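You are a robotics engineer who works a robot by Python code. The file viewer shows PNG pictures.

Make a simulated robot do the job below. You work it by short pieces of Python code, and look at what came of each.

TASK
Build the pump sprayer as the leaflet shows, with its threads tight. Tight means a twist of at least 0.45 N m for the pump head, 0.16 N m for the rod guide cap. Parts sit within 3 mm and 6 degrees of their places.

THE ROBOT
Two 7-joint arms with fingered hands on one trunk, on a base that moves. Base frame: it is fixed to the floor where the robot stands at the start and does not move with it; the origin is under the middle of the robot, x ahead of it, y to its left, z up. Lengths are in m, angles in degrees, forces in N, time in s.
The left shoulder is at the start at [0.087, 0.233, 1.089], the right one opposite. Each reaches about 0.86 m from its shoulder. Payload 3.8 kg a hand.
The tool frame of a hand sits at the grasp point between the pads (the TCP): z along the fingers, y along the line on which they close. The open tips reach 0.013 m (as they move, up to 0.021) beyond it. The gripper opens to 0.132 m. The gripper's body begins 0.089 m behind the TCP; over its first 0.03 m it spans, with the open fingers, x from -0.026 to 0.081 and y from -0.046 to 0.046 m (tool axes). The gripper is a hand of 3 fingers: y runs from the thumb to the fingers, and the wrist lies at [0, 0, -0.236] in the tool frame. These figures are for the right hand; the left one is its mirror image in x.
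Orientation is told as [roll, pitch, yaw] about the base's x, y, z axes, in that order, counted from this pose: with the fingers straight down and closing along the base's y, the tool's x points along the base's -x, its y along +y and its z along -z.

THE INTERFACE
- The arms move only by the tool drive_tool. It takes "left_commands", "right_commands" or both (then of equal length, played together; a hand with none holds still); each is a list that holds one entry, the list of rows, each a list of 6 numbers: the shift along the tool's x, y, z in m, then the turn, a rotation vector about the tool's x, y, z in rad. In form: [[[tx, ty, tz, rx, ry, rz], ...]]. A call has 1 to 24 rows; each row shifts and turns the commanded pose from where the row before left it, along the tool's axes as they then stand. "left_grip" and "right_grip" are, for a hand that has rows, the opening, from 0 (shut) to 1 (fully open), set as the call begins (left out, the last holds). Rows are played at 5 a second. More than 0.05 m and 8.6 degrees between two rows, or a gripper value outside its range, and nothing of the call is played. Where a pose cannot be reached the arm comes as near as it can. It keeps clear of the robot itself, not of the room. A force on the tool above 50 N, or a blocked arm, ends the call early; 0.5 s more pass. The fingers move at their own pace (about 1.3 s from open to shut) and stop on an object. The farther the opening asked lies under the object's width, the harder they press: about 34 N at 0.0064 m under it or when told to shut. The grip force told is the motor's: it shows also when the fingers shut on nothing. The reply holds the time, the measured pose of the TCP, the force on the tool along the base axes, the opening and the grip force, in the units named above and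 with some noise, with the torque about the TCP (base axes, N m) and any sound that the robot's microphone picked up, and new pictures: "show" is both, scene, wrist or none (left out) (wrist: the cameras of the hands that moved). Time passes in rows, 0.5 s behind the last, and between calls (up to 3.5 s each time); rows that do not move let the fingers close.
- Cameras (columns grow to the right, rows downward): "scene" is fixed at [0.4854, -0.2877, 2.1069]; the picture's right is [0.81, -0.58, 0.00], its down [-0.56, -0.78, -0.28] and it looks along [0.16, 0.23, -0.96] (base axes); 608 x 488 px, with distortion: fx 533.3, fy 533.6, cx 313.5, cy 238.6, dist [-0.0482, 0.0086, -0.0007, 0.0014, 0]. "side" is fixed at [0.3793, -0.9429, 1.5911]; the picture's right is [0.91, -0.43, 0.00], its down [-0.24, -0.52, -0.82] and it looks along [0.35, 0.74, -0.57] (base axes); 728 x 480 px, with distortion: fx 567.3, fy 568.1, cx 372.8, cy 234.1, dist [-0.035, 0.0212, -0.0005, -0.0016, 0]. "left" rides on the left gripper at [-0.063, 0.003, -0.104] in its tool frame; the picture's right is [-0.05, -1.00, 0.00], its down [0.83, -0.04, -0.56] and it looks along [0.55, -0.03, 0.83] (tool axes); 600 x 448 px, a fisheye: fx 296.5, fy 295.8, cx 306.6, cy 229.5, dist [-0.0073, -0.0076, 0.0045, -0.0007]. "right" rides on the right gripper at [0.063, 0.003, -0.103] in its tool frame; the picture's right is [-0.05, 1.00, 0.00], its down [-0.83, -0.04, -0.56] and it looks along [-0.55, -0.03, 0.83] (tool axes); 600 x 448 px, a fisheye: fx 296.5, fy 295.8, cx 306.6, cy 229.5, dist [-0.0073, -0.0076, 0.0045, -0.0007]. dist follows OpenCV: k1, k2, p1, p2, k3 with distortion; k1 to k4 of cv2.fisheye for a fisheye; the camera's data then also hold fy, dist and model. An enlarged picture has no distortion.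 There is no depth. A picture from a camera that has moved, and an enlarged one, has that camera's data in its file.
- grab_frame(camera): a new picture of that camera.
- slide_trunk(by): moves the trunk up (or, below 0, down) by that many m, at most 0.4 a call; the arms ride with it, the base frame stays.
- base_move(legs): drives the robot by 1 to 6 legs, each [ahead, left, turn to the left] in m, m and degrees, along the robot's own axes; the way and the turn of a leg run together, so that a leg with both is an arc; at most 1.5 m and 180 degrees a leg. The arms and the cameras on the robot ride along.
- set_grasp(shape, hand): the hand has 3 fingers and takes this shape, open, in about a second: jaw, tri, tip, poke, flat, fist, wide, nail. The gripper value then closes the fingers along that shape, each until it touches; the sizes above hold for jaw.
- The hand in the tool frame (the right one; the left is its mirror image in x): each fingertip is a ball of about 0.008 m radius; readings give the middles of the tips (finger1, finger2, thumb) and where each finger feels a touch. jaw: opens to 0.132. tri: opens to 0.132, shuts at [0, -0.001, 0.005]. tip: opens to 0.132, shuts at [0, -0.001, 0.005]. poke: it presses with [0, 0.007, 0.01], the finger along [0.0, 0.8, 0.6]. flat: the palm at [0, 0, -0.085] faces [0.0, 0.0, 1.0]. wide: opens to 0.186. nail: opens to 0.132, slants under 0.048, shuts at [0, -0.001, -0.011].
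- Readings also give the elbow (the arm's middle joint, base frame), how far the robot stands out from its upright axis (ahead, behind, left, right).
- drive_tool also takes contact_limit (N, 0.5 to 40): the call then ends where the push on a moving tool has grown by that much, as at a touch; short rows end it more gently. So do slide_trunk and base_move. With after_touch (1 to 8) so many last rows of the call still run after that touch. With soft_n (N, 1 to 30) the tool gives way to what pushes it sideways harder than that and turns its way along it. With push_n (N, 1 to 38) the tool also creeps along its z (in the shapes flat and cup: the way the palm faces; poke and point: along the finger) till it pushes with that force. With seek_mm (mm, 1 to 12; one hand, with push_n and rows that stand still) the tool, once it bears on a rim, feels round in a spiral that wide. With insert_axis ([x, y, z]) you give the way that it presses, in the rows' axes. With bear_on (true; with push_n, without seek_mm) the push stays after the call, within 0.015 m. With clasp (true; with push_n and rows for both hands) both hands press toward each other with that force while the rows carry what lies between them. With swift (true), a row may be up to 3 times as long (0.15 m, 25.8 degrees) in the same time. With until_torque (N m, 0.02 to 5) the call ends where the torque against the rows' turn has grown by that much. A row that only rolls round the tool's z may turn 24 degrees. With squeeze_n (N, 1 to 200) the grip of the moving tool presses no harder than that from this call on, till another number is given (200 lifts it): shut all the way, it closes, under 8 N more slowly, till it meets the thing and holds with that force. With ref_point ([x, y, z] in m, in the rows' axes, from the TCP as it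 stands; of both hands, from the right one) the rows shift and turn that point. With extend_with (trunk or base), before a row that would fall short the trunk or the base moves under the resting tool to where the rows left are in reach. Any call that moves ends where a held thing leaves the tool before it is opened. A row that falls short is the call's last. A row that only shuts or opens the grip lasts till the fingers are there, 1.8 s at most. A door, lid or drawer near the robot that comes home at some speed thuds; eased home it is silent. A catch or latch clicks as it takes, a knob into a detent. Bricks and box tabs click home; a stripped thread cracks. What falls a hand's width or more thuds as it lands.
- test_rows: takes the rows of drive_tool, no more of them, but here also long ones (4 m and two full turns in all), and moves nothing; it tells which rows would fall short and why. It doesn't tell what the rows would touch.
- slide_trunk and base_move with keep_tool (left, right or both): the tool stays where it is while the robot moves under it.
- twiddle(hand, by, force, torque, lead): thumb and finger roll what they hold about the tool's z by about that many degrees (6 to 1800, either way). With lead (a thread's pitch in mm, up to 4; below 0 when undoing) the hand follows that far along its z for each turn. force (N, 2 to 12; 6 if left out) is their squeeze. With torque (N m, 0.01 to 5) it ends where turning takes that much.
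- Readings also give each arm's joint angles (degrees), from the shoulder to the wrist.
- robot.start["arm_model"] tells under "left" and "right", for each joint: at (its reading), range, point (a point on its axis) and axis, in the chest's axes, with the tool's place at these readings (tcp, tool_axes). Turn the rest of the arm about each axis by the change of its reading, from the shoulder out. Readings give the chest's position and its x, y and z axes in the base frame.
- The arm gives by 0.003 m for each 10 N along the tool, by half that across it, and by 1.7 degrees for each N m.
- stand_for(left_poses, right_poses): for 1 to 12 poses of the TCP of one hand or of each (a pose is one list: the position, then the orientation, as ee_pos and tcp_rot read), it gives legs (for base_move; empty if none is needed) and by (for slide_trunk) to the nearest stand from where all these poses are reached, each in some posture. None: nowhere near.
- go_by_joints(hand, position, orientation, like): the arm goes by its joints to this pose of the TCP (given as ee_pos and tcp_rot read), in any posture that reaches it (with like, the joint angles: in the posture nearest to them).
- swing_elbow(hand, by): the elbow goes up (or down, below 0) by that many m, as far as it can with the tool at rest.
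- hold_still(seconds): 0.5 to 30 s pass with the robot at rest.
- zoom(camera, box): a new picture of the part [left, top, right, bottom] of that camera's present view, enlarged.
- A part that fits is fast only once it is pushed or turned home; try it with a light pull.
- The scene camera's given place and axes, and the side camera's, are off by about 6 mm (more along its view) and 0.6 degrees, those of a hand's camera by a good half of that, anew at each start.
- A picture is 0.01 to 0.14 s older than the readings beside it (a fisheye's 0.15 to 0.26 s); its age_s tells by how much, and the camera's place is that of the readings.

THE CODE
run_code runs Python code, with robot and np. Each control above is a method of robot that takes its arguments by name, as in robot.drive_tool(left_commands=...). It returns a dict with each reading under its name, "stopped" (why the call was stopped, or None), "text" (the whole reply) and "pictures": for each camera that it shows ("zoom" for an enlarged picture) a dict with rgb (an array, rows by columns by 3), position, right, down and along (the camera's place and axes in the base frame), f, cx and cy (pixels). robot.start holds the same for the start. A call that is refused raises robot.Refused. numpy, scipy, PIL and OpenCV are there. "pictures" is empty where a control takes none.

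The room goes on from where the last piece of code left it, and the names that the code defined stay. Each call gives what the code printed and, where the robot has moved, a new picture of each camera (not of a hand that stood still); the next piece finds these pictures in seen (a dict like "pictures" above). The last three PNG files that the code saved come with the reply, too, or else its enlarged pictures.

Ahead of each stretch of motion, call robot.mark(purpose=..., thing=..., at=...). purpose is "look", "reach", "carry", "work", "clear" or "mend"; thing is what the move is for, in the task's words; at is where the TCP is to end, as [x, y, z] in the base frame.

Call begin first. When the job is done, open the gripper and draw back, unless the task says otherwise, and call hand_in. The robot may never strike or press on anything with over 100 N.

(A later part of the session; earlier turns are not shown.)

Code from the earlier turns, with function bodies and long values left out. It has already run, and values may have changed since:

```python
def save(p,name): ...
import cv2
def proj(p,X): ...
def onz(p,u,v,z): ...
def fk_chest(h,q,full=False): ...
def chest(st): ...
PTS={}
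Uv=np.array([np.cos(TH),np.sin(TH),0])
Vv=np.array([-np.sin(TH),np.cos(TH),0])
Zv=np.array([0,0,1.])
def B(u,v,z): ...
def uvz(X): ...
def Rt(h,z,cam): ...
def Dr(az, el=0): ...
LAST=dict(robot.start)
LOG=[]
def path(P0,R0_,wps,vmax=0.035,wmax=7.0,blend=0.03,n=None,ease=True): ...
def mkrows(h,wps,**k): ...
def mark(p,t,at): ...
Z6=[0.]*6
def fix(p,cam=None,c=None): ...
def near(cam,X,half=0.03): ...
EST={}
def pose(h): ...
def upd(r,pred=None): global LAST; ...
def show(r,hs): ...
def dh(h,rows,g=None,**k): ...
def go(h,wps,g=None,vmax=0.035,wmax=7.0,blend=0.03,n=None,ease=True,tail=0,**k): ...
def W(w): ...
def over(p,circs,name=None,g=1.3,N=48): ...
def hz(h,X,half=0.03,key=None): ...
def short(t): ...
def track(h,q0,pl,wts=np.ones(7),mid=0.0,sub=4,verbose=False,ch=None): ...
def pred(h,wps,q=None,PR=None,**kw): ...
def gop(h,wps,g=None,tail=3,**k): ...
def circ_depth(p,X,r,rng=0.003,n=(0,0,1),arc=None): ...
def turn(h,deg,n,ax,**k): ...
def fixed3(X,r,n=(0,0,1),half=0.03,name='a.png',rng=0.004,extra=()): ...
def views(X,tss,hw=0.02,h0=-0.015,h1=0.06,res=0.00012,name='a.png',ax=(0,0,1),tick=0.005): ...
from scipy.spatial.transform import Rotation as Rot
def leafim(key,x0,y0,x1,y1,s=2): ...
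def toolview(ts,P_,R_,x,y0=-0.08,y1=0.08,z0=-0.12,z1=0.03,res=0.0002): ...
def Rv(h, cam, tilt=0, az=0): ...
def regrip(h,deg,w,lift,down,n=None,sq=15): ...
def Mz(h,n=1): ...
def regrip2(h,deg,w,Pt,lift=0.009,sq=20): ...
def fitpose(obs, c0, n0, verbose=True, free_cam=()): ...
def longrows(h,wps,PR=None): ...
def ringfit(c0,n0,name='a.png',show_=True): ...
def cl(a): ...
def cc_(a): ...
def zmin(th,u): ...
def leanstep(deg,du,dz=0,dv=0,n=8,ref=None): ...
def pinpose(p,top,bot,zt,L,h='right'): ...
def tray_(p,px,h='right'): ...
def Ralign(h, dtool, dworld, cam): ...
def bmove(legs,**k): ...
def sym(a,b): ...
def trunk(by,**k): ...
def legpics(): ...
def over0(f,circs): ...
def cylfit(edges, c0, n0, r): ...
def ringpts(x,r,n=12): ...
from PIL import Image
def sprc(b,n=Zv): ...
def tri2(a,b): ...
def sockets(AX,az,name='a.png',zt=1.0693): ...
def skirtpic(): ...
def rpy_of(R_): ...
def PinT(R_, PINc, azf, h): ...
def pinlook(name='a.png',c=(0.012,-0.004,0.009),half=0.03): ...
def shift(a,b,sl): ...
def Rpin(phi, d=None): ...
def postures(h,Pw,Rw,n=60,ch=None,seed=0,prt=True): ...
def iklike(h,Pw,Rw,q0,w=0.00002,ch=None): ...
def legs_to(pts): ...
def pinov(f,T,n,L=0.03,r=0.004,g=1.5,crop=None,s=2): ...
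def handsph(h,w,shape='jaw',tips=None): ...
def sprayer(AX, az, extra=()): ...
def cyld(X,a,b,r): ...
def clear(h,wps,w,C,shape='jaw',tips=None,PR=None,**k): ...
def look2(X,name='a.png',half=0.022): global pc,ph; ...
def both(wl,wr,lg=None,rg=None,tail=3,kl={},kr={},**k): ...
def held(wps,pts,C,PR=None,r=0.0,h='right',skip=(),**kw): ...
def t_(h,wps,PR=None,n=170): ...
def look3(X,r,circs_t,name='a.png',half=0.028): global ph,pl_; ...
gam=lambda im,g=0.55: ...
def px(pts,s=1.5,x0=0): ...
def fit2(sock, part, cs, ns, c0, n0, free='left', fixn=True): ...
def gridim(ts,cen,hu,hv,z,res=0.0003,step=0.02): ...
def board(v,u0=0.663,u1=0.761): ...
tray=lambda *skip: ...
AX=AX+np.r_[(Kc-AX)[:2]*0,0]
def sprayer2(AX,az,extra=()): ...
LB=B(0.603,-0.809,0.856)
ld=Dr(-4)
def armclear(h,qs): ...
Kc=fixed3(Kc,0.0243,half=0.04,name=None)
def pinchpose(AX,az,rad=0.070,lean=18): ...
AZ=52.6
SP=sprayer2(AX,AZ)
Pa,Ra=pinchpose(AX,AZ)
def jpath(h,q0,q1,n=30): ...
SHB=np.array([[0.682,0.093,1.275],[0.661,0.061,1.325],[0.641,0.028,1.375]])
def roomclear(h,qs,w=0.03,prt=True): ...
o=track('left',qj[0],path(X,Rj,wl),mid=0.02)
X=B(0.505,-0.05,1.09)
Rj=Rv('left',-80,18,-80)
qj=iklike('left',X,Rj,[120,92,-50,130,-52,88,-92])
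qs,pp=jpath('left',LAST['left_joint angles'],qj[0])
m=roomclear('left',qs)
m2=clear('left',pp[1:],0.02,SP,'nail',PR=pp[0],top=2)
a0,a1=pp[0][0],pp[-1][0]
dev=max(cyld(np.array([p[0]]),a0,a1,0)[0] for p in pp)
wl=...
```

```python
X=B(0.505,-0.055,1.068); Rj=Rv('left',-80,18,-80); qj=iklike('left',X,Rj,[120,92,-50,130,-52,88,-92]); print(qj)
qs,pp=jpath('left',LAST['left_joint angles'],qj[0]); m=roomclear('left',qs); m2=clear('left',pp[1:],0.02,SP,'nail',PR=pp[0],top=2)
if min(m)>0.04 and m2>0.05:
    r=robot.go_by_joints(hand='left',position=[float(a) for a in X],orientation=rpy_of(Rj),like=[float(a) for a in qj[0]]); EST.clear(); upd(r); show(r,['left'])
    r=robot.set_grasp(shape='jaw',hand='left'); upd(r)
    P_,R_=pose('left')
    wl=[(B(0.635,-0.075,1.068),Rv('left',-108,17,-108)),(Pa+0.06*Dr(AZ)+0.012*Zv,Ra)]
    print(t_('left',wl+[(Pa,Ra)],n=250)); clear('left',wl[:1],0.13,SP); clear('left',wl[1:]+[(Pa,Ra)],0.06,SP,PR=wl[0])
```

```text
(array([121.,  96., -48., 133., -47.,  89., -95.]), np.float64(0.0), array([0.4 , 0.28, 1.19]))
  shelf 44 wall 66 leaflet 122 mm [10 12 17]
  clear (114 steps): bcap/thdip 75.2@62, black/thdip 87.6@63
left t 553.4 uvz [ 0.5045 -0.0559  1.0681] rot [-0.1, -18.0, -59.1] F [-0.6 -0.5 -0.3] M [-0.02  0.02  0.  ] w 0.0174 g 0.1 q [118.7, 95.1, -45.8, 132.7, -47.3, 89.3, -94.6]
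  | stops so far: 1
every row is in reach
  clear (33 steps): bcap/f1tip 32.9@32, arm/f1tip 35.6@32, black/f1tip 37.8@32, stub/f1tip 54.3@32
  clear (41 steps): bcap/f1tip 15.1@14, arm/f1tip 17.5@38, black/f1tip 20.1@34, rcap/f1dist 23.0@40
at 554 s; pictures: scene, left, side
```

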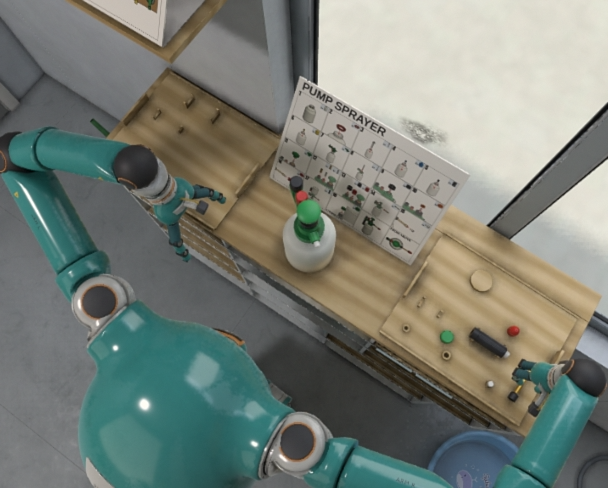

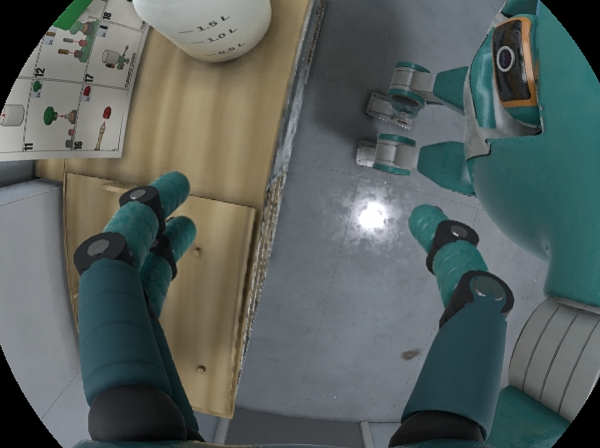

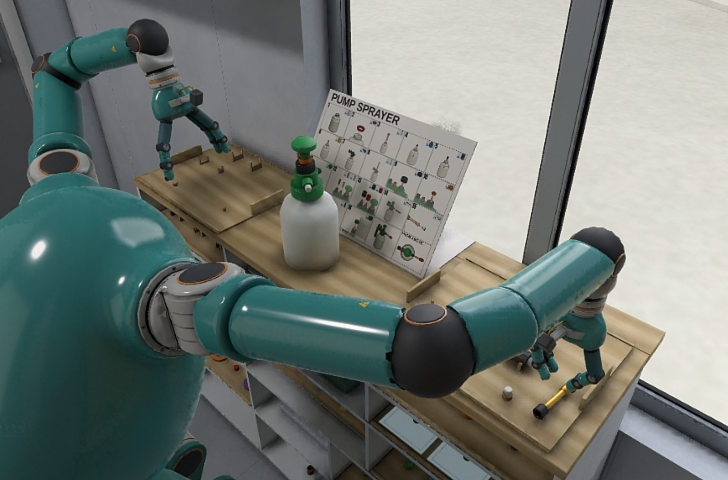

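```python
P_,R_=pose('left')
wl=[(B(0.63,-0.075,1.06),Rv('left',-105,16,-105)),(B(0.70,-0.092,1.055),Rv('left',-122,14,-122),0.03),(Pa+0.055*Dr(AZ)+0.006*Zv,Ra,0.02),(Pa,Ra,0.013)]
o=track('left',LAST['left_joint angles'],path(P_,R_,wl),mid=0.02); m=roomclear('left',[a[0] for a in o],0.06); m2=clear('left',wl[1:],0.056,SP,PR=wl[0]); print(o[-1][0].round(0))
if min(m)>0.02 and m2>0.012:
    gop('left',wl,g=W(0.056),vmax=0.03,blend=0.015,tail=3)
    pl_=hz('left',AX+0.07*Dr(AZ)-0.02*Zv,0.05); P_,R_=pose('left'); T=[P_+R_@np.array(t) for t in LAST['left_fingertips']]
    over(pl_,[(AX+0.0808*Dr(AZ)+0.0175*Zv,0.0122,Zv),(AX+0.0465*Dr(AZ)+0.0175*Zv,0.0106,Zv)],'a.png')
    save(near('side',AX+0.05*Dr(AZ)-0.02*Zv,0.06),'b.png')
```

```text
shelf 22 wall 58 leaflet 71 mm [5 7 8]
  clear (43 steps): arm/f1tip 15.5@38, bcap/f1dist 17.0@36, black/f1tip 18.2@36, rcap/f1dist 21.4@42
[ 121.   52.  -59.   82.  -64.  103. -152.]
left t 557.9 uvz [ 0.6857 -0.1707  1.0452] rot [-0.1, -17.8, -106.3] F [0.1 0.7 0. ] M [ 0.02 -0.01  0.  ] w 0.0558 g 0.0 q [120.5, 51.6, -57.5, 82.1, -64.8, 104.5, -151.4]
  | left_mean force: [0.24, -0.24, 0.22]
  | right_mean force: [-0.36, 0.01, 0.09]
  | stops so far: 1
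at 558 s; pictures: scene, left, side, a.png, b.png
```

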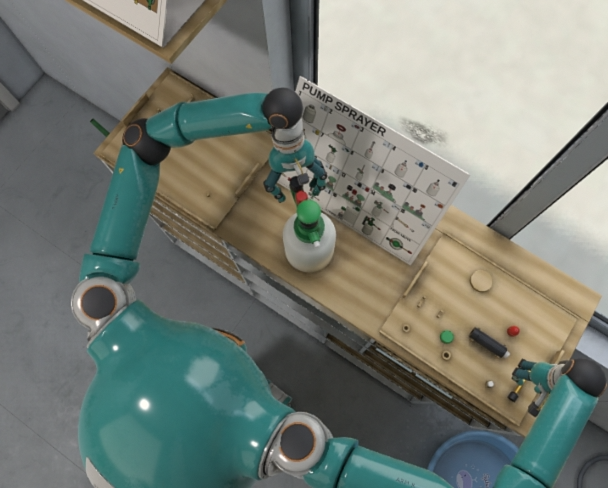

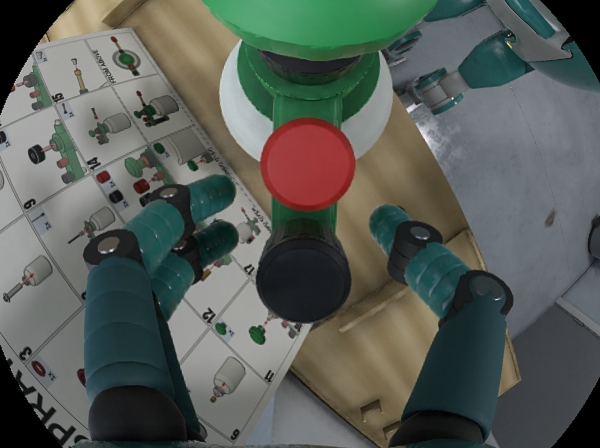

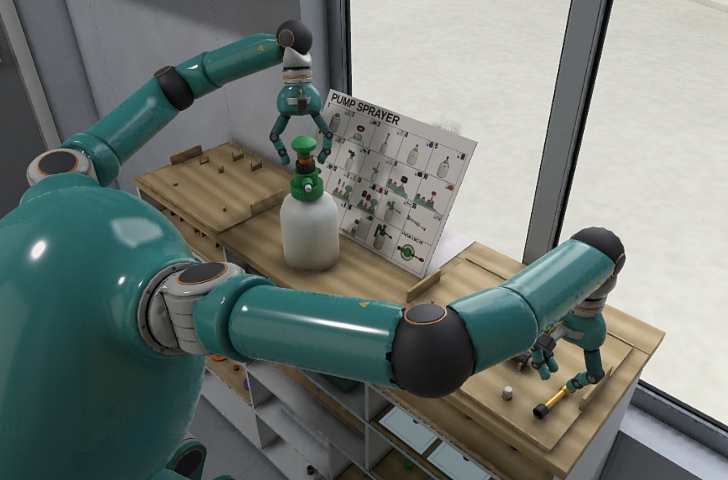

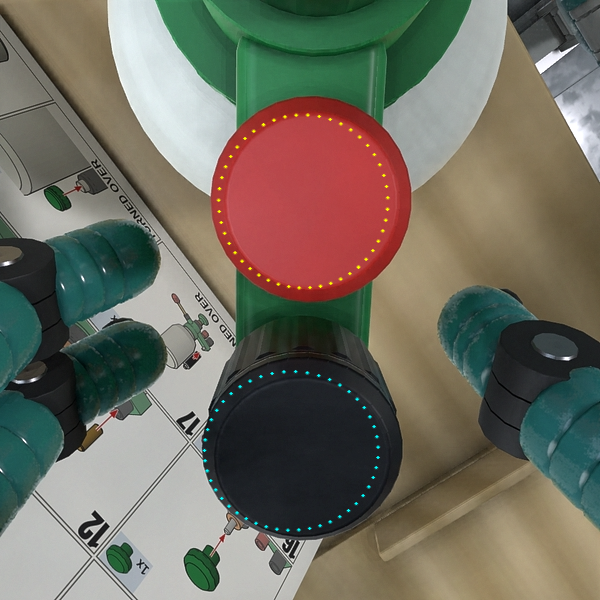

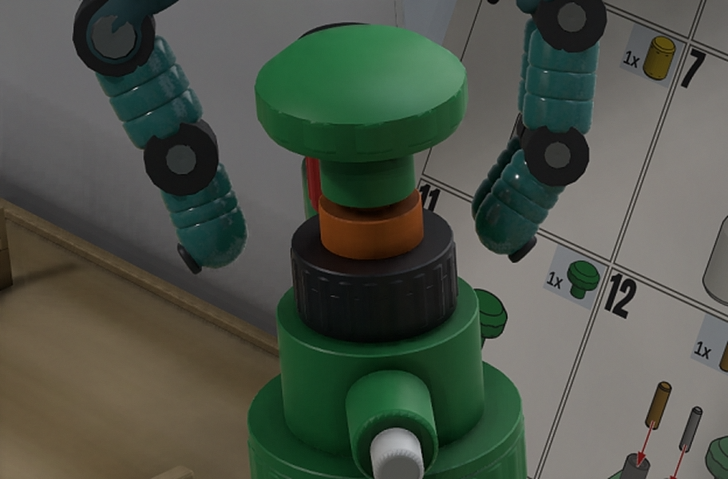

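```python
P_,R_=pose('left')
go('left',[(P_+R_@np.array([0,-0.0008,0])-0.0008*Zv,Ra)],g=W(0.032),n=3,ease=False)
dh('left',[Z6]*4,0,squeeze_n=28); print(LAST['left_fingertips'])
P_,R_=pose('left')
for t in LAST['left_touch']:
    if t is not None: X=P_+R_@np.array(t)-AX; print('touch radius %.4f lateral %.4f z %.4f'%(X@Dr(AZ),X@Dr(AZ+90),X[2]))
Kc2=fixed3(Kc,0.0243,half=0.04,name=None)
pl_=hz('left',AX+0.07*Dr(AZ)-0.02*Zv,0.05); save(pl_,'a.png')
```

```text
left t 559.7 uvz [ 0.6854 -0.1698  1.044 ] rot [0.4, -17.9, -106.4] F [-0.4 -1.3 -0.1] M [-0.03  0.01 -0.02] w 0.0337 g 0.1 q [120.0, 52.1, -57.2, 83.0, -64.8, 103.9, -151.4]
  | stops so far: 1
left t 561.5 uvz [ 0.6857 -0.1697  1.0437] rot [0.5, -17.9, -106.4] F [ 0.3 -1.4 -0.2] M [-0.07 -0.01  0.05] w 0.023 g 27.9 q [120.0, 52.2, -57.2, 83.1, -64.9, 103.8, -151.3]
  | left_mean force: [0.54, -0.02, 0.48]
  | left_touch: [[-0.0113, 0.0132, 0.0047], [0.0109, 0.0134, 0.0044], [-0.0004, -0.0122, 0.0028]]
  | right_mean force: [-0.05, -0.05, 0.02]
  | stops so far: 1
[[-0.0117, 0.0177, 0.0054], [0.0111, 0.0182, 0.0043], [-0.0003, -0.0186, 0.0028]]
touch radius 0.0612 lateral -0.0122 z -0.0245
touch radius 0.0824 lateral -0.0124 z -0.0311
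touch radius 0.0721 lateral 0.0132 z -0.0262
fixed [ 0.6428 -0.2287  1.1145] [0.11, 0.11] [(np.float64(24.02), np.float64(0.83)), (np.float64(23.99), np.float64(0.64))]
at 561 s; pictures: scene, left, side, a.png
```

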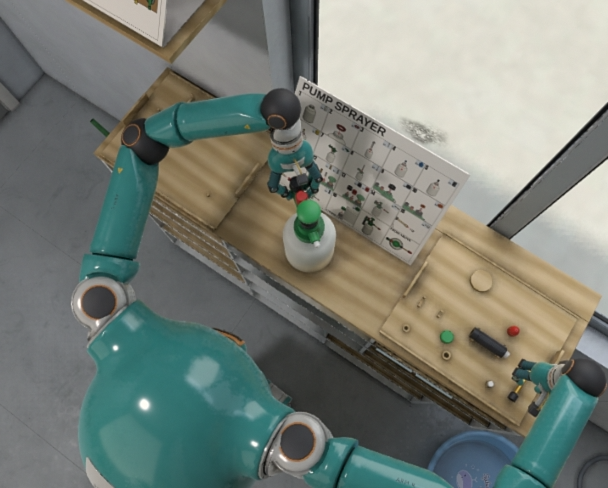

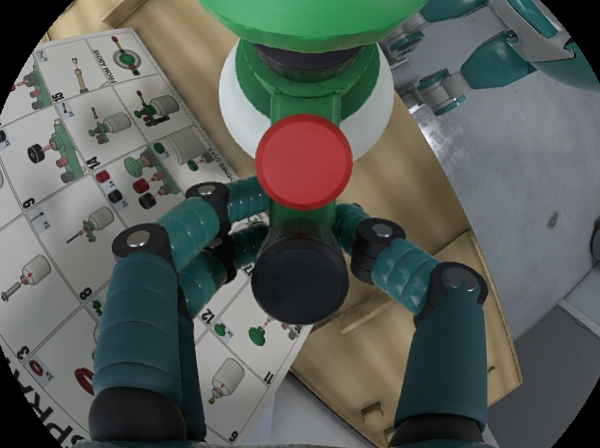

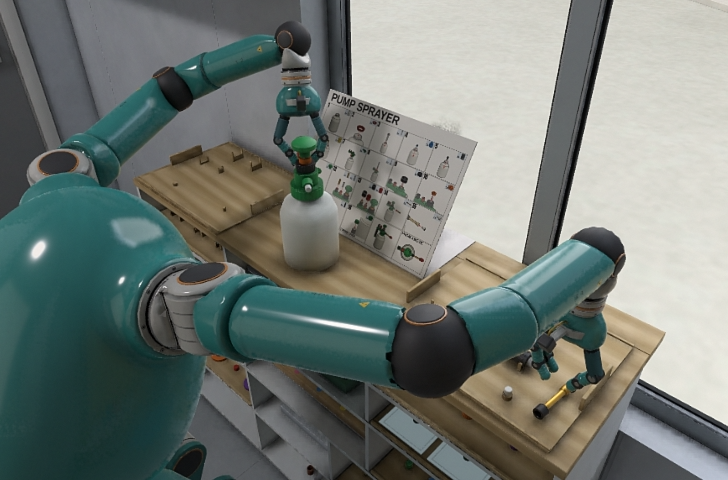

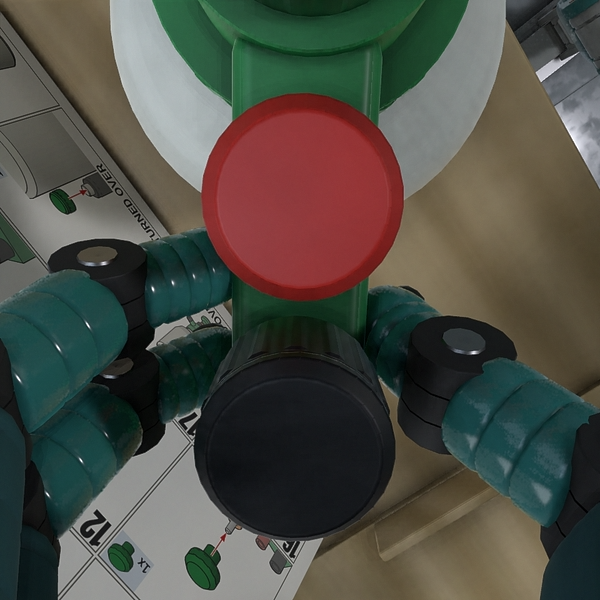

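```python
for az in (75,82,90):
    X=AX-0.025*Zv-0.135*Dr(az); Rl=Rt('right',Dr(az),Zv)
    print(az,'level',iklike('right',X,Rl,[70,70,-50,110,130,-40,30]),iklike('right',X-0.05*Dr(az),Rl,[70,70,-50,110,130,-40,30]))
    print('   lance',iklike('right',AX-0.02*Zv-0.087*Dr(az),Rv('right',az),[135,60,-60,95,110,-110,70]))
    _=postures('right',X,Rl,n=14)
print(iklike('right',PTS['pswirl'],Rv('right',150),[105,100,-80,95,105,-85,-50]))
```

```text
75 level (array([ 28.,  72.,   7., 131., 139., -34.,  34.]), np.float64(0.0), array([ 0.33, -0.77,  0.95])) (array([ 20.,  64.,  21., 129., 138., -47.,  36.]), np.float64(0.0), array([ 0.29, -0.76,  0.92]))
   lance (array([ 130.,   57.,  -66.,  105.,  114., -103.,   96.]), np.float64(0.0), array([ 0.55, -0.59,  1.2 ]))
    [ -8. 118.  18. 129.  52.  40. 129.] elbow [ 0.35 -0.76  1.19] 0.78
    [  -4.  120.   13.  129. -126.  -42.  -53.] elbow [ 0.35 -0.75  1.2 ] 0.79
    [  29.   68.    8.  131.  -46.   36. -141.] elbow [ 0.33 -0.76  0.94] 0.82
    [  35.   44.   18.  131.  -69.   59. -122.] elbow [ 0.35 -0.69  0.84] 0.82
    [ 36.  42.  19. 132. 110. -61.  59.] elbow [ 0.36 -0.68  0.83] 0.82
82 level (array([ 36.,  72.,  -0., 122., 148., -43.,  26.]), np.float64(0.0), array([ 0.36, -0.77,  0.96])) (array([ 29.,  68.,  12., 118., 148., -54.,  27.]), np.float64(0.0), array([ 0.33, -0.77,  0.94]))
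   lance (array([ 129.,   57.,  -65.,  103.,  113., -105.,   88.]), np.float64(0.0), array([ 0.55, -0.59,  1.2 ]))
    [ 42.  41.  17. 122. 116. -69.  53.] elbow [ 0.39 -0.66  0.83] 0.7
    [  42.   42.   17.  122.  -64.   68. -128.] elbow [ 0.39 -0.67  0.84] 0.74
    [-20. 126.  26. 118.  47.  52. 134.] elbow [ 0.38 -0.73  1.2 ] 0.78
    [ -17.  127.   23.  118. -131.  -53.  -47.] elbow [ 0.38 -0.73  1.21] 0.8
    [  37.   64.    5.  122.  -43.   49. -144.] elbow [ 0.36 -0.75  0.92] 0.84
90 level (array([ 48.,  73., -11., 111., 156., -54.,  18.]), np.float64(0.0), array([ 0.4 , -0.76,  0.97])) (array([ 42.,  74.,  -3., 106., 158., -62.,  17.]), np.float64(0.0), array([ 0.37, -0.76,  0.97]))
   lance (array([ 128.,   56.,  -64.,  100.,  112., -106.,   78.]), np.float64(0.0), array([ 0.56, -0.59,  1.19]))
    [ 49.  41.  14. 111. 122. -77.  47.] elbow [ 0.42 -0.65  0.85] 0.74
    [  49.   42.   13.  111.  -57.   76. -134.] elbow [ 0.42 -0.66  0.85] 0.78
    [-31. 133.  35. 105.  43.  64. 140.] elbow [ 0.42 -0.71  1.2 ] 0.83
    [ -29.  134.   33.  105. -136.  -65.  -41.] elbow [ 0.42 -0.71  1.21] 0.84
    [108.  96. -94. 113.  22.  53. 154.] elbow [ 0.41 -0.76  1.14] 0.9
(array([100., 113., -85., 102., 105., -76., -49.]), np.float64(0.0), array([ 0.32, -0.78,  1.17]))
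at 561 s; pictures: none, as the robot has not moved
```

```python
ph=hz('right',LB+0.042*ld,0.06); f=fix(ph); P_,R_=pose('right')
g=ph['rgb'].astype(int); m=(g[...,0]-g[...,2]>70)&(g[...,0]>120)
rows=[(y,np.where(m[y,240:340])[0]+240) for y in range(245,415,20)]
pts=np.array([onz(f,(x.min()+x.max())/2,y,0.8548) for y,x in rows if len(x)>10]); wd=[np.linalg.norm(onz(f,x.min()-0.5,y,0.8548)-onz(f,x.max()+0.5,y,0.8548)) for y,x in rows if len(x)>10]
print(np.array([uvz(p) for p in pts]).round(4),np.round(wd,4))
face=onz(f,281,132,0.856); tip=onz(f,290,476,0.8535); print(uvz(face).round(4),uvz(tip).round(4),np.linalg.norm(face-tip))
ld=(tip-face)/np.linalg.norm(tip-face); d=uvz(ld); print(np.degrees(np.arctan2(d[1],d[0])),'tool',R_.T@(face-P_),R_.T@(tip-P_))
Image.fromarray(over0(f,[(face,0.01,ld),(face+0.017*ld,0.01,ld),(face+0.045*ld,0.005,ld),(tip,0.0075,ld)])).save('a.png')
```

```text
[[ 0.6271 -0.8098  0.8548]
 [ 0.6315 -0.8104  0.8548]
 [ 0.636  -0.8109  0.8548]
 [ 0.6406 -0.8116  0.8548]
 [ 0.6454 -0.812   0.8548]
 [ 0.6504 -0.8124  0.8548]
 [ 0.6555 -0.813   0.8548]
 [ 0.6608 -0.8135  0.8548]
 [ 0.6664 -0.8139  0.8548]] [0.0037 0.0042 0.0047 0.005  0.0054 0.0054 0.0055 0.0059 0.006 ]
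[ 0.6044 -0.8088  0.856 ] [ 0.6884 -0.8169  0.8535] 0.08439057435362443
-5.494804610137703 tool [0.044  0.0011 0.0546] [-0.0403 -0.0011  0.0571]
at 561 s; pictures: a.png
```

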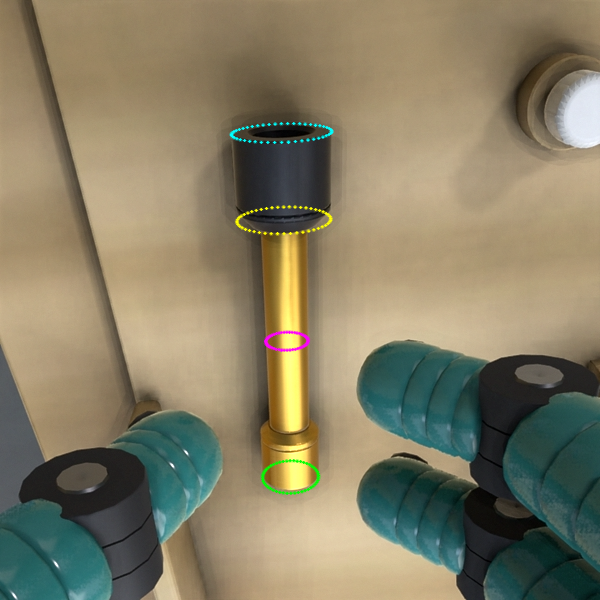

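```python
def arc(h,C,deg,n):
    P_,R_=pose(h); out=[]
    for a in np.linspace(0,deg,n+1)[1:]:
        Q=Rot.from_rotvec(np.radians(a)*Zv).as_matrix(); out.append((C+Q@(P_-C),Q@R_))
    return out
RLn=Rv('right',174.5); PLn=face+0.0445*ld; PLn[2]=0.861
wl=arc('left',AX,80-AZ,9)
mark('work','pump sprayer: turn its spout toward the right hand',wl[-1][0])
both(wl,[(PLn+0.007*Zv,RLn)],kl=dict(vmax=0.02,wmax=3.5,blend=0),kr=dict(vmax=0.007),tail=3)
Kc=fixed3(Kc,0.0243,half=0.04,name=None); print(LAST['left_touch'])
X=AX-0.025*Zv-0.054*Dr(80); ps=near('side',X,0.04); pc=near('scene',X,0.04)
Image.fromarray(np.hstack([over(ps,[(X,0.0055,Dr(80))],N=16)[:479],over(pc,[(X,0.0055,Dr(80))],N=16)[:479]])).save('a.png')
```

```text
left t 563.9 uvz [ 0.6538 -0.1567  1.0437] rot [0.2, -18.0, -79.0] F [-0.9 -0.4 -0.1] M [-0.03 -0.05 -0.05] w 0.0232 g 28.2 q [118.2, 62.4, -56.9, 100.8, -64.9, 93.7, -118.7]
right t 563.9 uvz [ 0.6482 -0.8126  0.8681] rot [0.2, -0.1, 15.5] F [-0.3  0.8  0.6] M [ 0.02  0.02 -0.01] w 0.0239 g 0.0 q [106.4, 105.4, -93.6, 81.5, 107.7, -77.6, -87.0]
  | left_mean force: [0.05, -0.2, 0.08]
  | left_touch: [[-0.012, 0.0132, 0.0048], [0.012, 0.012, 0.0047], [-0.0001, -0.0129, 0.0028]]
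  | right_mean force: [-0.44, 0.61, -0.05]
  | stops so far: 1
fixed [ 0.6415 -0.2286  1.1149] [0.16, 0.16] [(np.float64(24.02), np.float64(0.78)), (np.float64(24.17), np.float64(0.5))]
[[-0.012, 0.0132, 0.0048], [0.012, 0.012, 0.0047], [-0.0001, -0.0129, 0.0028]]
at 564 s; pictures: scene, right, left, side, a.png
```

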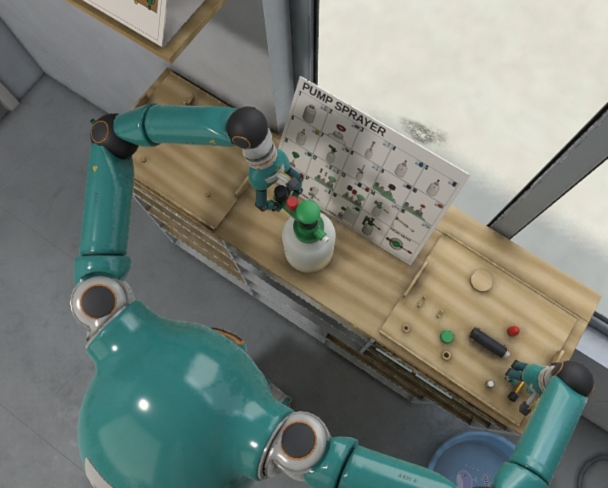

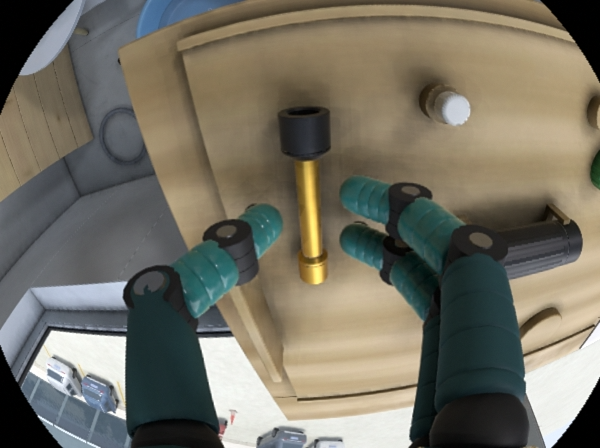

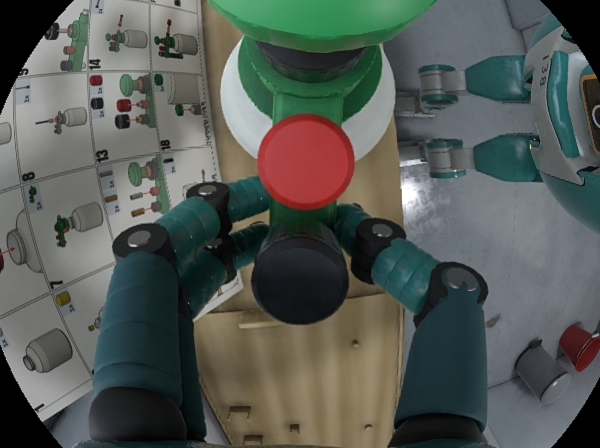

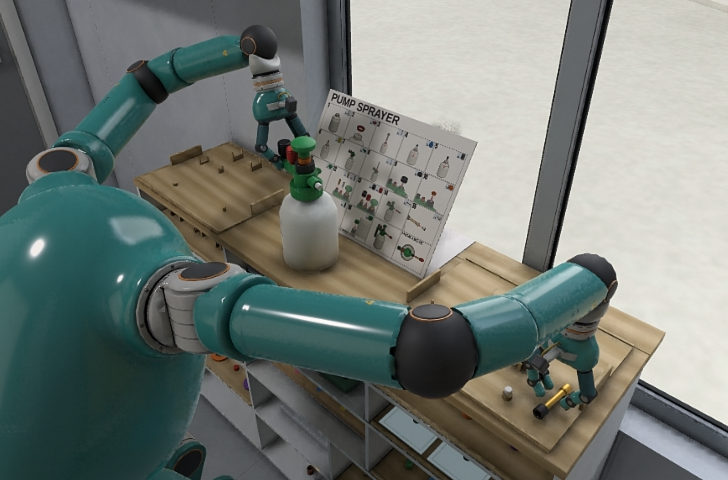

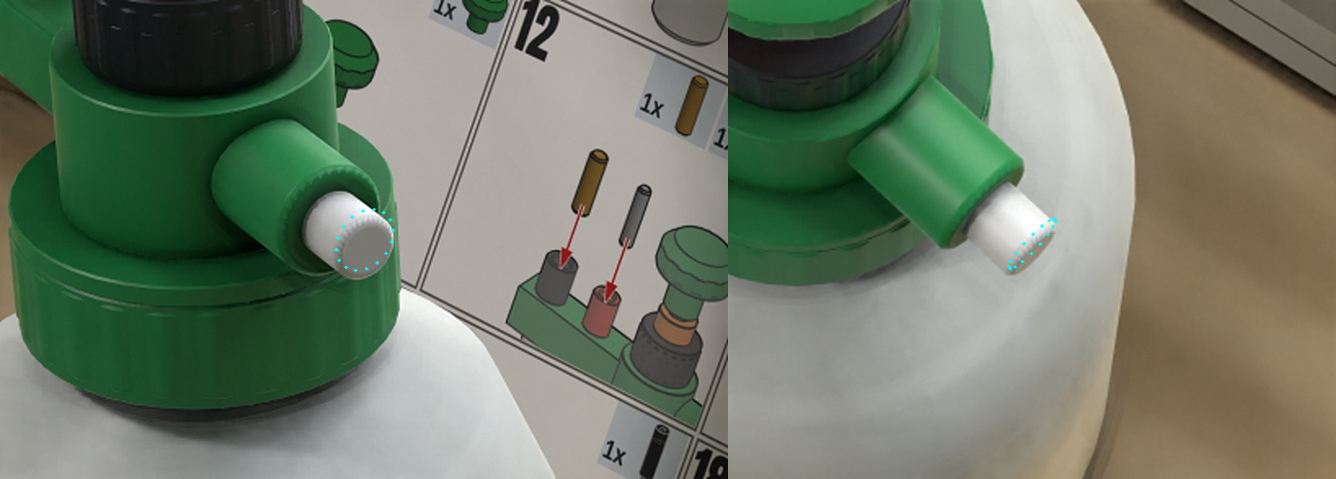

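```python
fs,fc=fix(ps),fix(pc)
SG,e=tri2((365,251),(1035-728,249)); print('spigot end',uvz(SG).round(4),e)
AX=np.r_[(AX+B(-0.0011,0.0003,0))[:2],1.0673]; d=uvz(AX-SG); AZ=float(np.degrees(np.arctan2(d[1],d[0]))); print(AZ,np.hypot(*d[:2]))
P_,R_=pose('right')
mark('reach','lance',PLn)
go('right',[(P_-0.011*Zv,RLn)],vmax=0.002,ease=False,contact_limit=2.5)
dh('right',[Z6]*4,0,squeeze_n=18); print(LAST['right_fingertips'])
P_,R_=pose('right'); ph=hz('right',P_+R_@np.array([0.003,0,0.006]),0.055); save(ph,'a.png')
```

```text
spigot end [ 0.6323 -0.2824  1.0405] [0.23, 0.23]
81.07277527622041 0.054731559372879615
STOPPED: stopped in row 6 (right hand): the force on the tool changed by as much as was asked; the commanded pose now lies on the row's line, as far along as the tool got
right t 565.6 uvz [ 0.6477 -0.8126  0.8606] rot [0.2, -0.1, 15.5] F [ 0.  -0.4  0.6] M [0.   0.   0.03] w 0.0239 g 0.0 q [105.4, 105.1, -93.8, 81.5, 107.8, -76.4, -87.1]
  | left_touch: [[-0.0122, 0.0127, 0.0052], [0.0111, 0.0129, 0.0044], [-0.0001, -0.0128, 0.0032]]
  | stops so far: 1
  | stopped in row 6 (right hand): the force on the tool changed by as much as was asked; the commanded pose now lies on the row's line, as far along as the tool got
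right t 566.9 uvz [ 0.6478 -0.8126  0.8606] rot [0.2, -0.1, 15.5] F [-0.2 -0.  -0.4] M [ 0.03 -0.04  0.03] w 0.0067 g 17.8 q [105.4, 105.1, -93.8, 81.5, 107.9, -76.4, -87.1]
  | left_mean force: [-0.52, 0.28, 0.06]
  | left_touch: [[-0.0117, 0.0129, 0.0052], [0.0113, 0.0128, 0.0041], [0.0001, -0.0129, 0.0028]]
  | right_mean force: [-0.05, 0.14, 0.77]
  | right_touch: [[0.0121, 0.0062, 0.0059], [-0.011, 0.0048, 0.0062], [0.0007, -0.0046, 0.0046]]
  | stops so far: 1
[[0.0125, 0.011, 0.0041], [-0.0119, 0.0103, 0.0052], [0.0, -0.0119, 0.0037]]
at 567 s; pictures: scene, right, side, a.png
```

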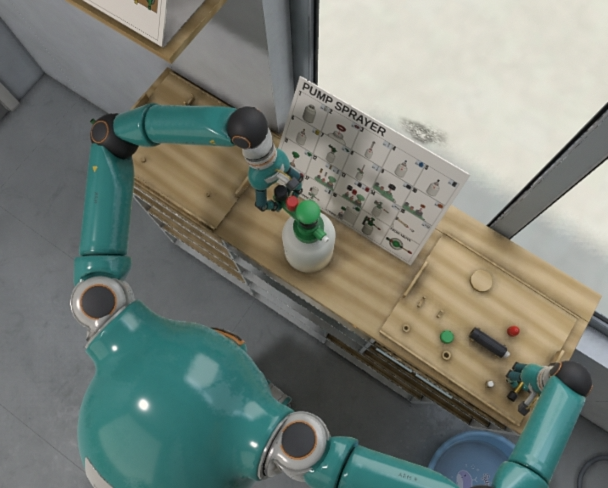

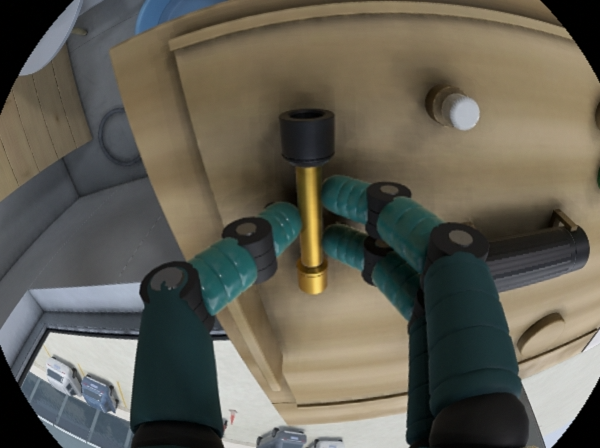

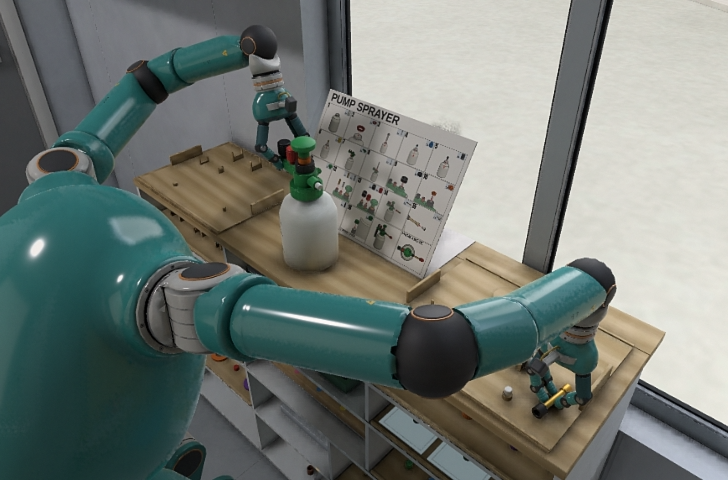

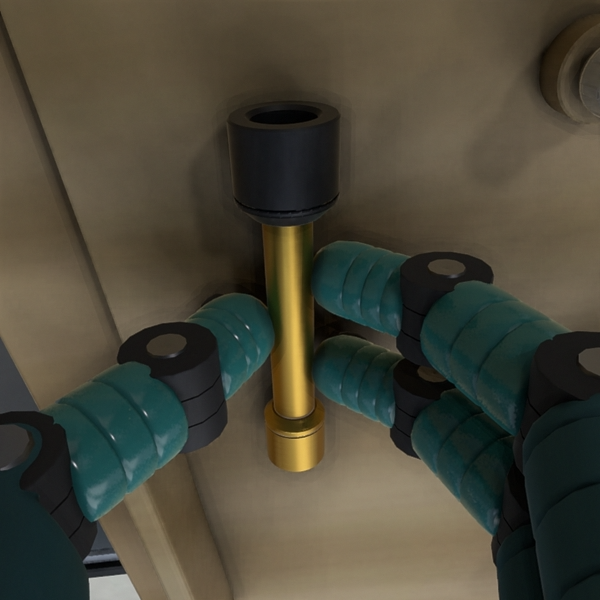

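```python
P_,R_=pose('right'); f=fix(ph)
face_t=R_.T@(onz(f,283,115,0.856)-P_); tip_t=R_.T@(onz(f,297,456,0.8535)-P_); print(face_t.round(4),tip_t.round(4))
dl=(face_t-tip_t)/np.linalg.norm(face_t-tip_t)
def Raxis(d_tool,d_world,z_hint):
    d=d_tool/np.linalg.norm(d_tool); zt=np.array([0,0,1.])-d*d[2]; zt/=np.linalg.norm(zt)
    w=np.array(d_world)/np.linalg.norm(d_world); zw=z_hint-w*(z_hint@w); zw/=np.linalg.norm(zw)
    return np.stack([w,zw,np.cross(w,zw)],1)@np.stack([d,zt,np.cross(d,zt)],1).T
D=Dr(AZ); RN=Raxis(dl,D,-Zv); Pn=SG-RN@face_t
SP=sprayer2(AX,AZ)
wr=[(P_+0.03*Zv,R_,0.012),(B(0.64,-0.74,0.96),Rv('right',160)),(B(0.615,-0.52,1.045),Rv('right',105)),(Pn-0.06*D,RN),(Pn-0.015*D,RN,0.018)]
tipsR=[tuple(t) for t in LAST['right_fingertips']]
print(t_('right',wr+[(Pn+0.014*D,RN)],n=250)); m=clear('right',wr+[(Pn+0.014*D,RN)],0,SP+tray('lance'),tips=tipsR); pred('right',wr); print(len(mkrows('right',wr,vmax=0.04,wmax=8,blend=0.02)))
mark('carry','lance onto the spout',Pn+0.012*D)
gop('right',wr,vmax=0.04,wmax=8,blend=0.02,tail=3)
def look4(X,circs_w,circs_t,half=0.035,name='a.png'):
    global ph,ps,pc
    P_,R_=pose('right'); ph=hz('right',X,half); ps=near('side',X,half); pc=near('scene',X,half)
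    cc=list(circs_w)+[(P_+R_@c,r,R_@d) for c,r,d in circs_t]
    Image.fromarray(np.hstack([over(ph,cc,N=32),np.vstack([cv2.resize(over(ps,cc,N=32),(456,300),interpolation=cv2.INTER_AREA),cv2.resize(over(pc,cc,N=32)[43:443],(456,300),interpolation=cv2.INTER_AREA)])])).save(name)
look4(SG-0.01*D,[(SG+0.001*D,0.0057,D),(SG+0.012*D,0.0095,D)],[(face_t,0.0098,dl),(tip_t,0.0075,dl)])
```

```text
[0.0444 0.0005 0.0045] [-0.0406 -0.0007  0.0071]
every row is in reach
  clear (145 steps): board/thdip 7.5@1, bench/f2nail 8.8@0, spigot/f1tip 11.1@144, dome/cam 13.9@144
    [105. 105. -92.  81. 108. -78. -87.] 0.0 [ 0.36 -0.77  1.16]
    [109. 108. -82.  90. 105. -89. -68.] 0.0 [ 0.34 -0.77  1.17]
    [113. 105. -72. 104. 108. -98. -22.] 0.0 [ 0.36 -0.77  1.18]
    [ 120.   95.  -66.  111.  114. -105.   27.] 0.0 [ 0.41 -0.74  1.18]
    [ 128.   75.  -68.  112.  116. -104.   73.] 0.0 [ 0.49 -0.67  1.2 ]
    [ 132.   62.  -70.  106.  115. -103.   85.] 0.0 [ 0.53 -0.61  1.21]
    [ 132.   62.  -70.  106.  115. -103.   85.] 0.0 [ 0.53 -0.61  1.21]
19
right t 571.5 uvz [ 0.6237 -0.3408  1.0452] rot [0.0, -2.1, -77.0] F [-0.3  0.7 -0.4] M [0.   0.01 0.01] w 0.0063 g 17.8 q [138.4, 62.9, -79.7, 105.9, 118.3, -97.5, 83.0]
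  | left_mean force: [-0.57, 0.74, 0.31]
  | left_touch: [[-0.0119, 0.0136, 0.0051], [0.0119, 0.0133, 0.0042], [0.0001, -0.0122, 0.0023]]
  | right_mean force: [0.12, -0.01, 0.13]
  | right_touch: [[0.012, 0.0066, 0.005], [-0.0113, 0.0054, 0.0062], [0.0, -0.0035, 0.0039]]
  | stops so far: 1
at 572 s; pictures: scene, right, side, a.png
```

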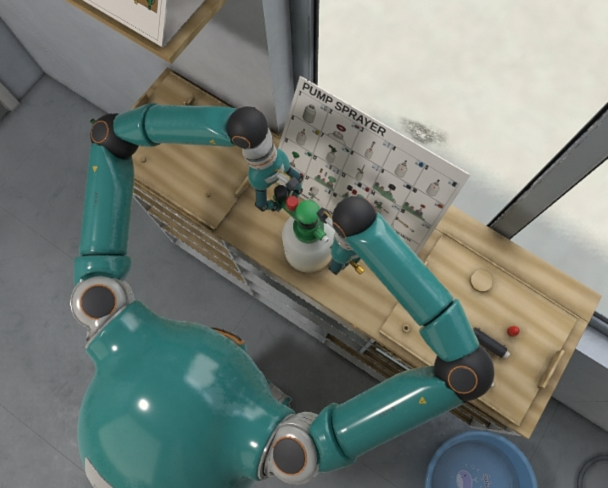

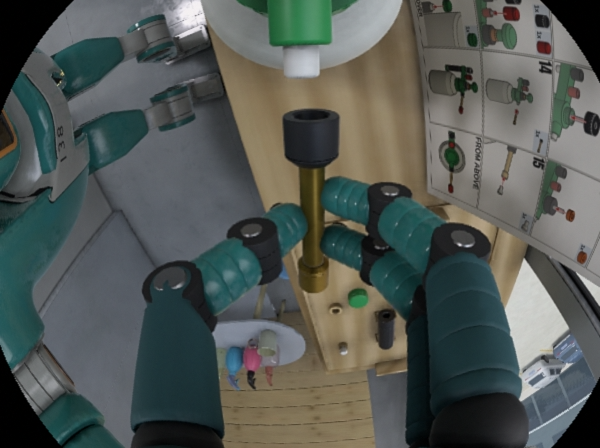

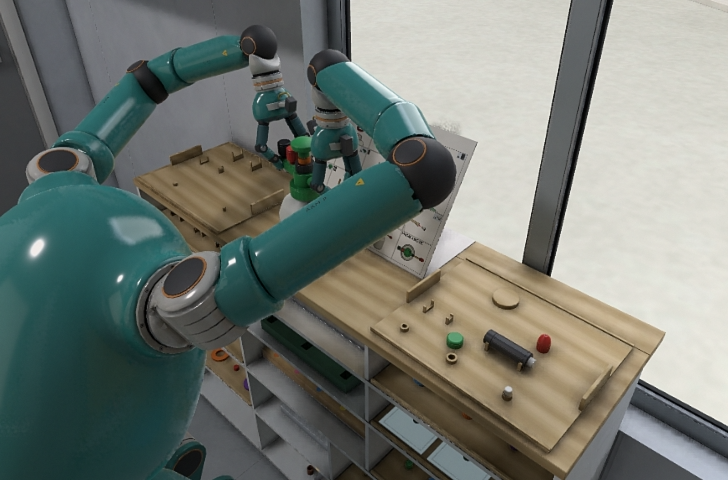

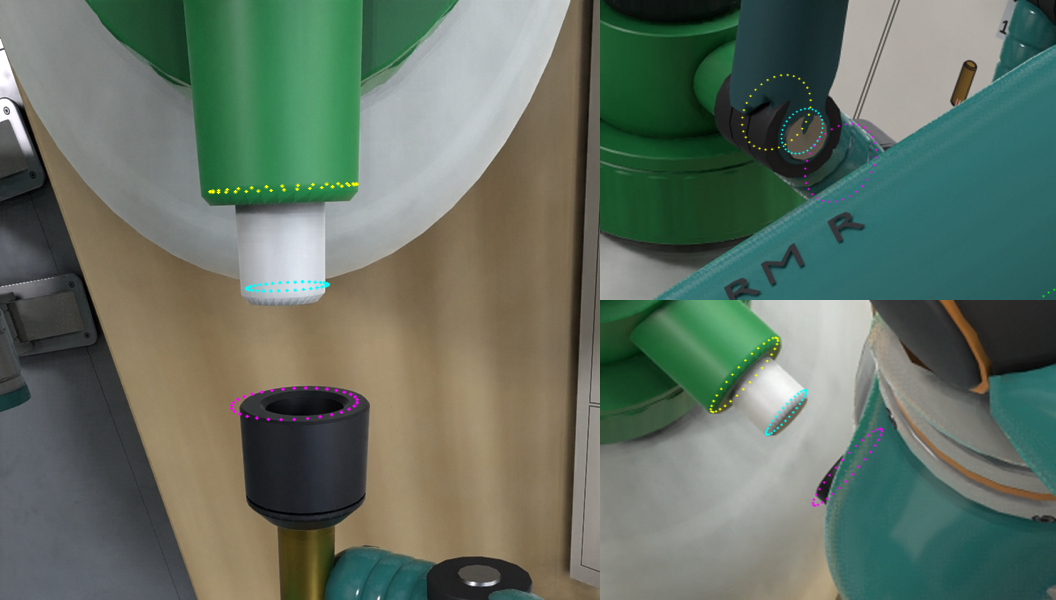

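```python
f_pick=f
def widths(fp,c,d,ts,r):
    # outline of a cylinder seen from the camera: centre offset and half width in mm, at stations ts along d
    out=[]
    for t in ts:
        X=c+t*d; m=np.cross(d,X-fp['position']); m/=np.linalg.norm(m); s=np.arange(-0.0025,0.0025,0.00005); e=[]
        for sg in(-1,1):
            prof=0
            for dt in np.linspace(-0.001,0.001,7):
                q=proj(fp,X+dt*d+np.outer(sg*(r+s),m)).astype(np.float32)
                prof=prof+cv2.remap(fp['rgb'].astype(np.float32),q[None,:,0],q[None,:,1],cv2.INTER_CUBIC)[0]
            g=np.linalg.norm(cv2.GaussianBlur(np.gradient(prof,axis=0)[None],(0,0),2)[0],axis=1); g[:8]=0; g[-8:]=0
            pk=[i for i in range(1,len(g)-1) if g[i]>=g[i-1] and g[i]>g[i+1] and g[i]>0.45*g.max()]; e.append(sg*(r+s[max(pk)]))
        out.append((t*1e3,(e[0]+e[1])*500,(e[1]-e[0])*500))
    return np.round(out,2),m
Ppk=np.array([l for l in LOG if l['time']==566.9][-1]['right_ee_pos'])
cpk=onz(f_pick,283,115,0.856); tpk=onz(f_pick,297,456,0.8535); dpk=(tpk-cpk)/np.linalg.norm(tpk-cpk)
print('pick socket',widths(f_pick,cpk,dpk,[0.003,0.007,0.012],0.01)[0].tolist(),'tip',widths(f_pick,cpk,dpk,[0.078,0.082],0.0075)[0].tolist())
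P_,R_=pose('right'); pn=hz('right',P_+R_@np.array([0.003,0,0.006]),0.055); fn=fix(pn)
c=P_+R_@(face_t+[0,0.0014,0]); t=P_+R_@(tip_t+[0,0.0005,0]); d=(t-c)/np.linalg.norm(t-c)
o,m=widths(fn,c,d,[0.003,0.007,0.012],0.01); print('now socket',o.tolist(),'tip',widths(fn,c,d,[0.078,0.082],0.0075)[0].tolist(),'m in tool',(R_.T@m).round(2))
fh=fix(ph); print('zoomed socket',widths(fh,c,d,[0.003,0.007,0.012],0.01)[0].tolist())
o,m=widths(fh,SG,D,[0.002,0.005,0.008],0.0057); print('spigot',o.tolist(),'spout',widths(fh,SG,D,[0.014,0.02],0.0102)[0].tolist(),(R_.T@m).round(2))
print('spigot from the fixed cameras',widths(fix(pc),SG,D,[0.003,0.006,0.009],0.0057)[0].tolist(),widths(fix(pc),SG,D,[0.015,0.02],0.0102)[0].tolist())
Image.fromarray(np.hstack([gam(f_pick['rgb'],0.7),gam(pn['rgb'],0.7)])).save('a.png')
```

```text
pick socket [[3.0, 0.9, 11.05], [7.0, 0.9, 11.05], [12.0, 0.0, 9.8]] tip [[78.0, -0.23, 7.38], [82.0, -0.3, 7.4]]
now socket [[3.0, 0.15, 10.15], [7.0, 0.1, 10.15], [12.0, 0.08, 10.13]] tip [[78.0, -0.5, 7.4], [82.0, -0.5, 7.4]] m in tool [-0.02  1.   -0.01]
zoomed socket [[3.0, 0.15, 10.15], [7.0, 0.1, 10.15], [12.0, 0.08, 10.13]]
spigot [[2.0, 0.63, 5.93], [5.0, 0.58, 5.93], [8.0, 0.53, 5.93]] spout [[14.0, 0.45, 10.2], [20.0, 0.43, 10.18]] [ 0.01 -1.   -0.01]
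spigot from the fixed cameras [[3.0, 0.1, 5.8], [6.0, 1.0, 6.75], [9.0, 0.88, 6.73]] [[15.0, 0.02, 10.08], [20.0, 0.0, 9.95]]
at 572 s; pictures: a.png
```

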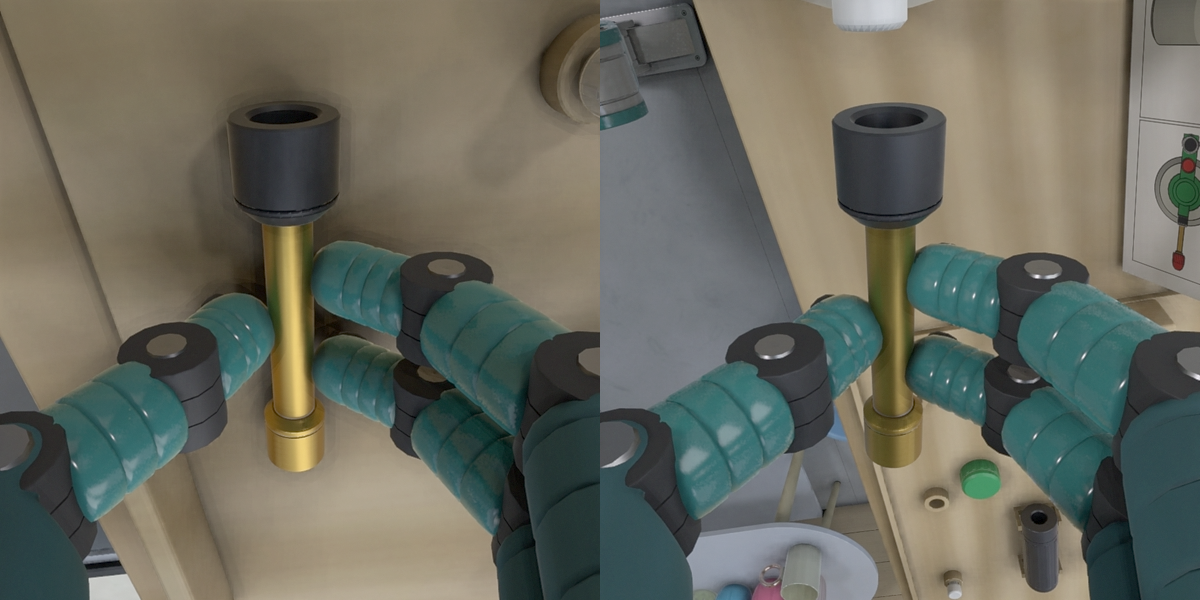

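```python
face_t=np.array([0.0444,0.0020,0.0030]); tip_t=np.array([-0.0406,-0.0007,0.008]); dl=(face_t-tip_t)/np.linalg.norm(face_t-tip_t)
SG2=SG+0.0006*m+0.0021*Zv-0.0008*D; AZ2=AZ+0.4; D=Dr(AZ2)
RN=Raxis(dl,D,-Zv); Pn=SG2-RN@face_t
clear('right',[(Pn+0.014*D,RN)],0,SP,tips=tipsR)
mark('work','lance: push it onto the spout',Pn+0.012*D)
go('right',[(Pn-0.006*D,RN)],vmax=0.003,tail=3)
look4(SG2-0.004*D,[(SG2+0.001*D,0.0058,D),(SG2+0.012*D,0.01,D)],[(face_t,0.01,dl)],half=0.03)
P_,R_=pose('right'); fh=fix(ph); c=P_+R_@face_t
a_,m=widths(fh,c,-R_@dl,[0.003,0.012],0.01); b_,_=widths(fh,SG2,D,[0.003,0.008],0.0058); c_,_=widths(fh,SG2,D,[0.016],0.01); print(a_.tolist(),b_.tolist(),c_.tolist(),'face-spigot',uvz(c-SG2).round(4),(R_.T@m).round(2))
```

```text
clear (8 steps): spigot/f1tip 11.4@7, dome/cam 13.7@6, knob/cam 18.4@4, spout/f1dist 22.5@7
right t 573.0 uvz [ 0.6231 -0.3326  1.0482] rot [-0.3, -3.1, -75.8] F [0.6 0.7 0.2] M [-0.01  0.04  0.01] w 0.0063 g 17.6 q [139.0, 60.7, -79.6, 104.4, 118.5, -98.7, 82.5]
  | left_mean force: [-0.35, 0.9, 0.21]
  | left_touch: [[-0.0115, 0.0129, 0.0057], [0.0117, 0.0129, 0.0042], [0.0, -0.0131, 0.003]]
  | right_mean force: [-0.1, -0.1, -0.02]
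  | right_touch: [[0.0123, 0.0058, 0.0053], [-0.011, 0.0047, 0.0062], [-0.0004, -0.0041, 0.0043]]
  | stops so far: 1
[[3.0, 0.07, 10.03], [12.0, 0.07, 10.03]] [[3.0, -0.13, 5.78], [8.0, -0.2, 5.8]] [[16.0, -0.43, 9.93]] face-spigot [-0.0013 -0.0059  0.0001] [-0.03  1.   -0.01]
at 573 s; pictures: scene, right, side, a.png
```

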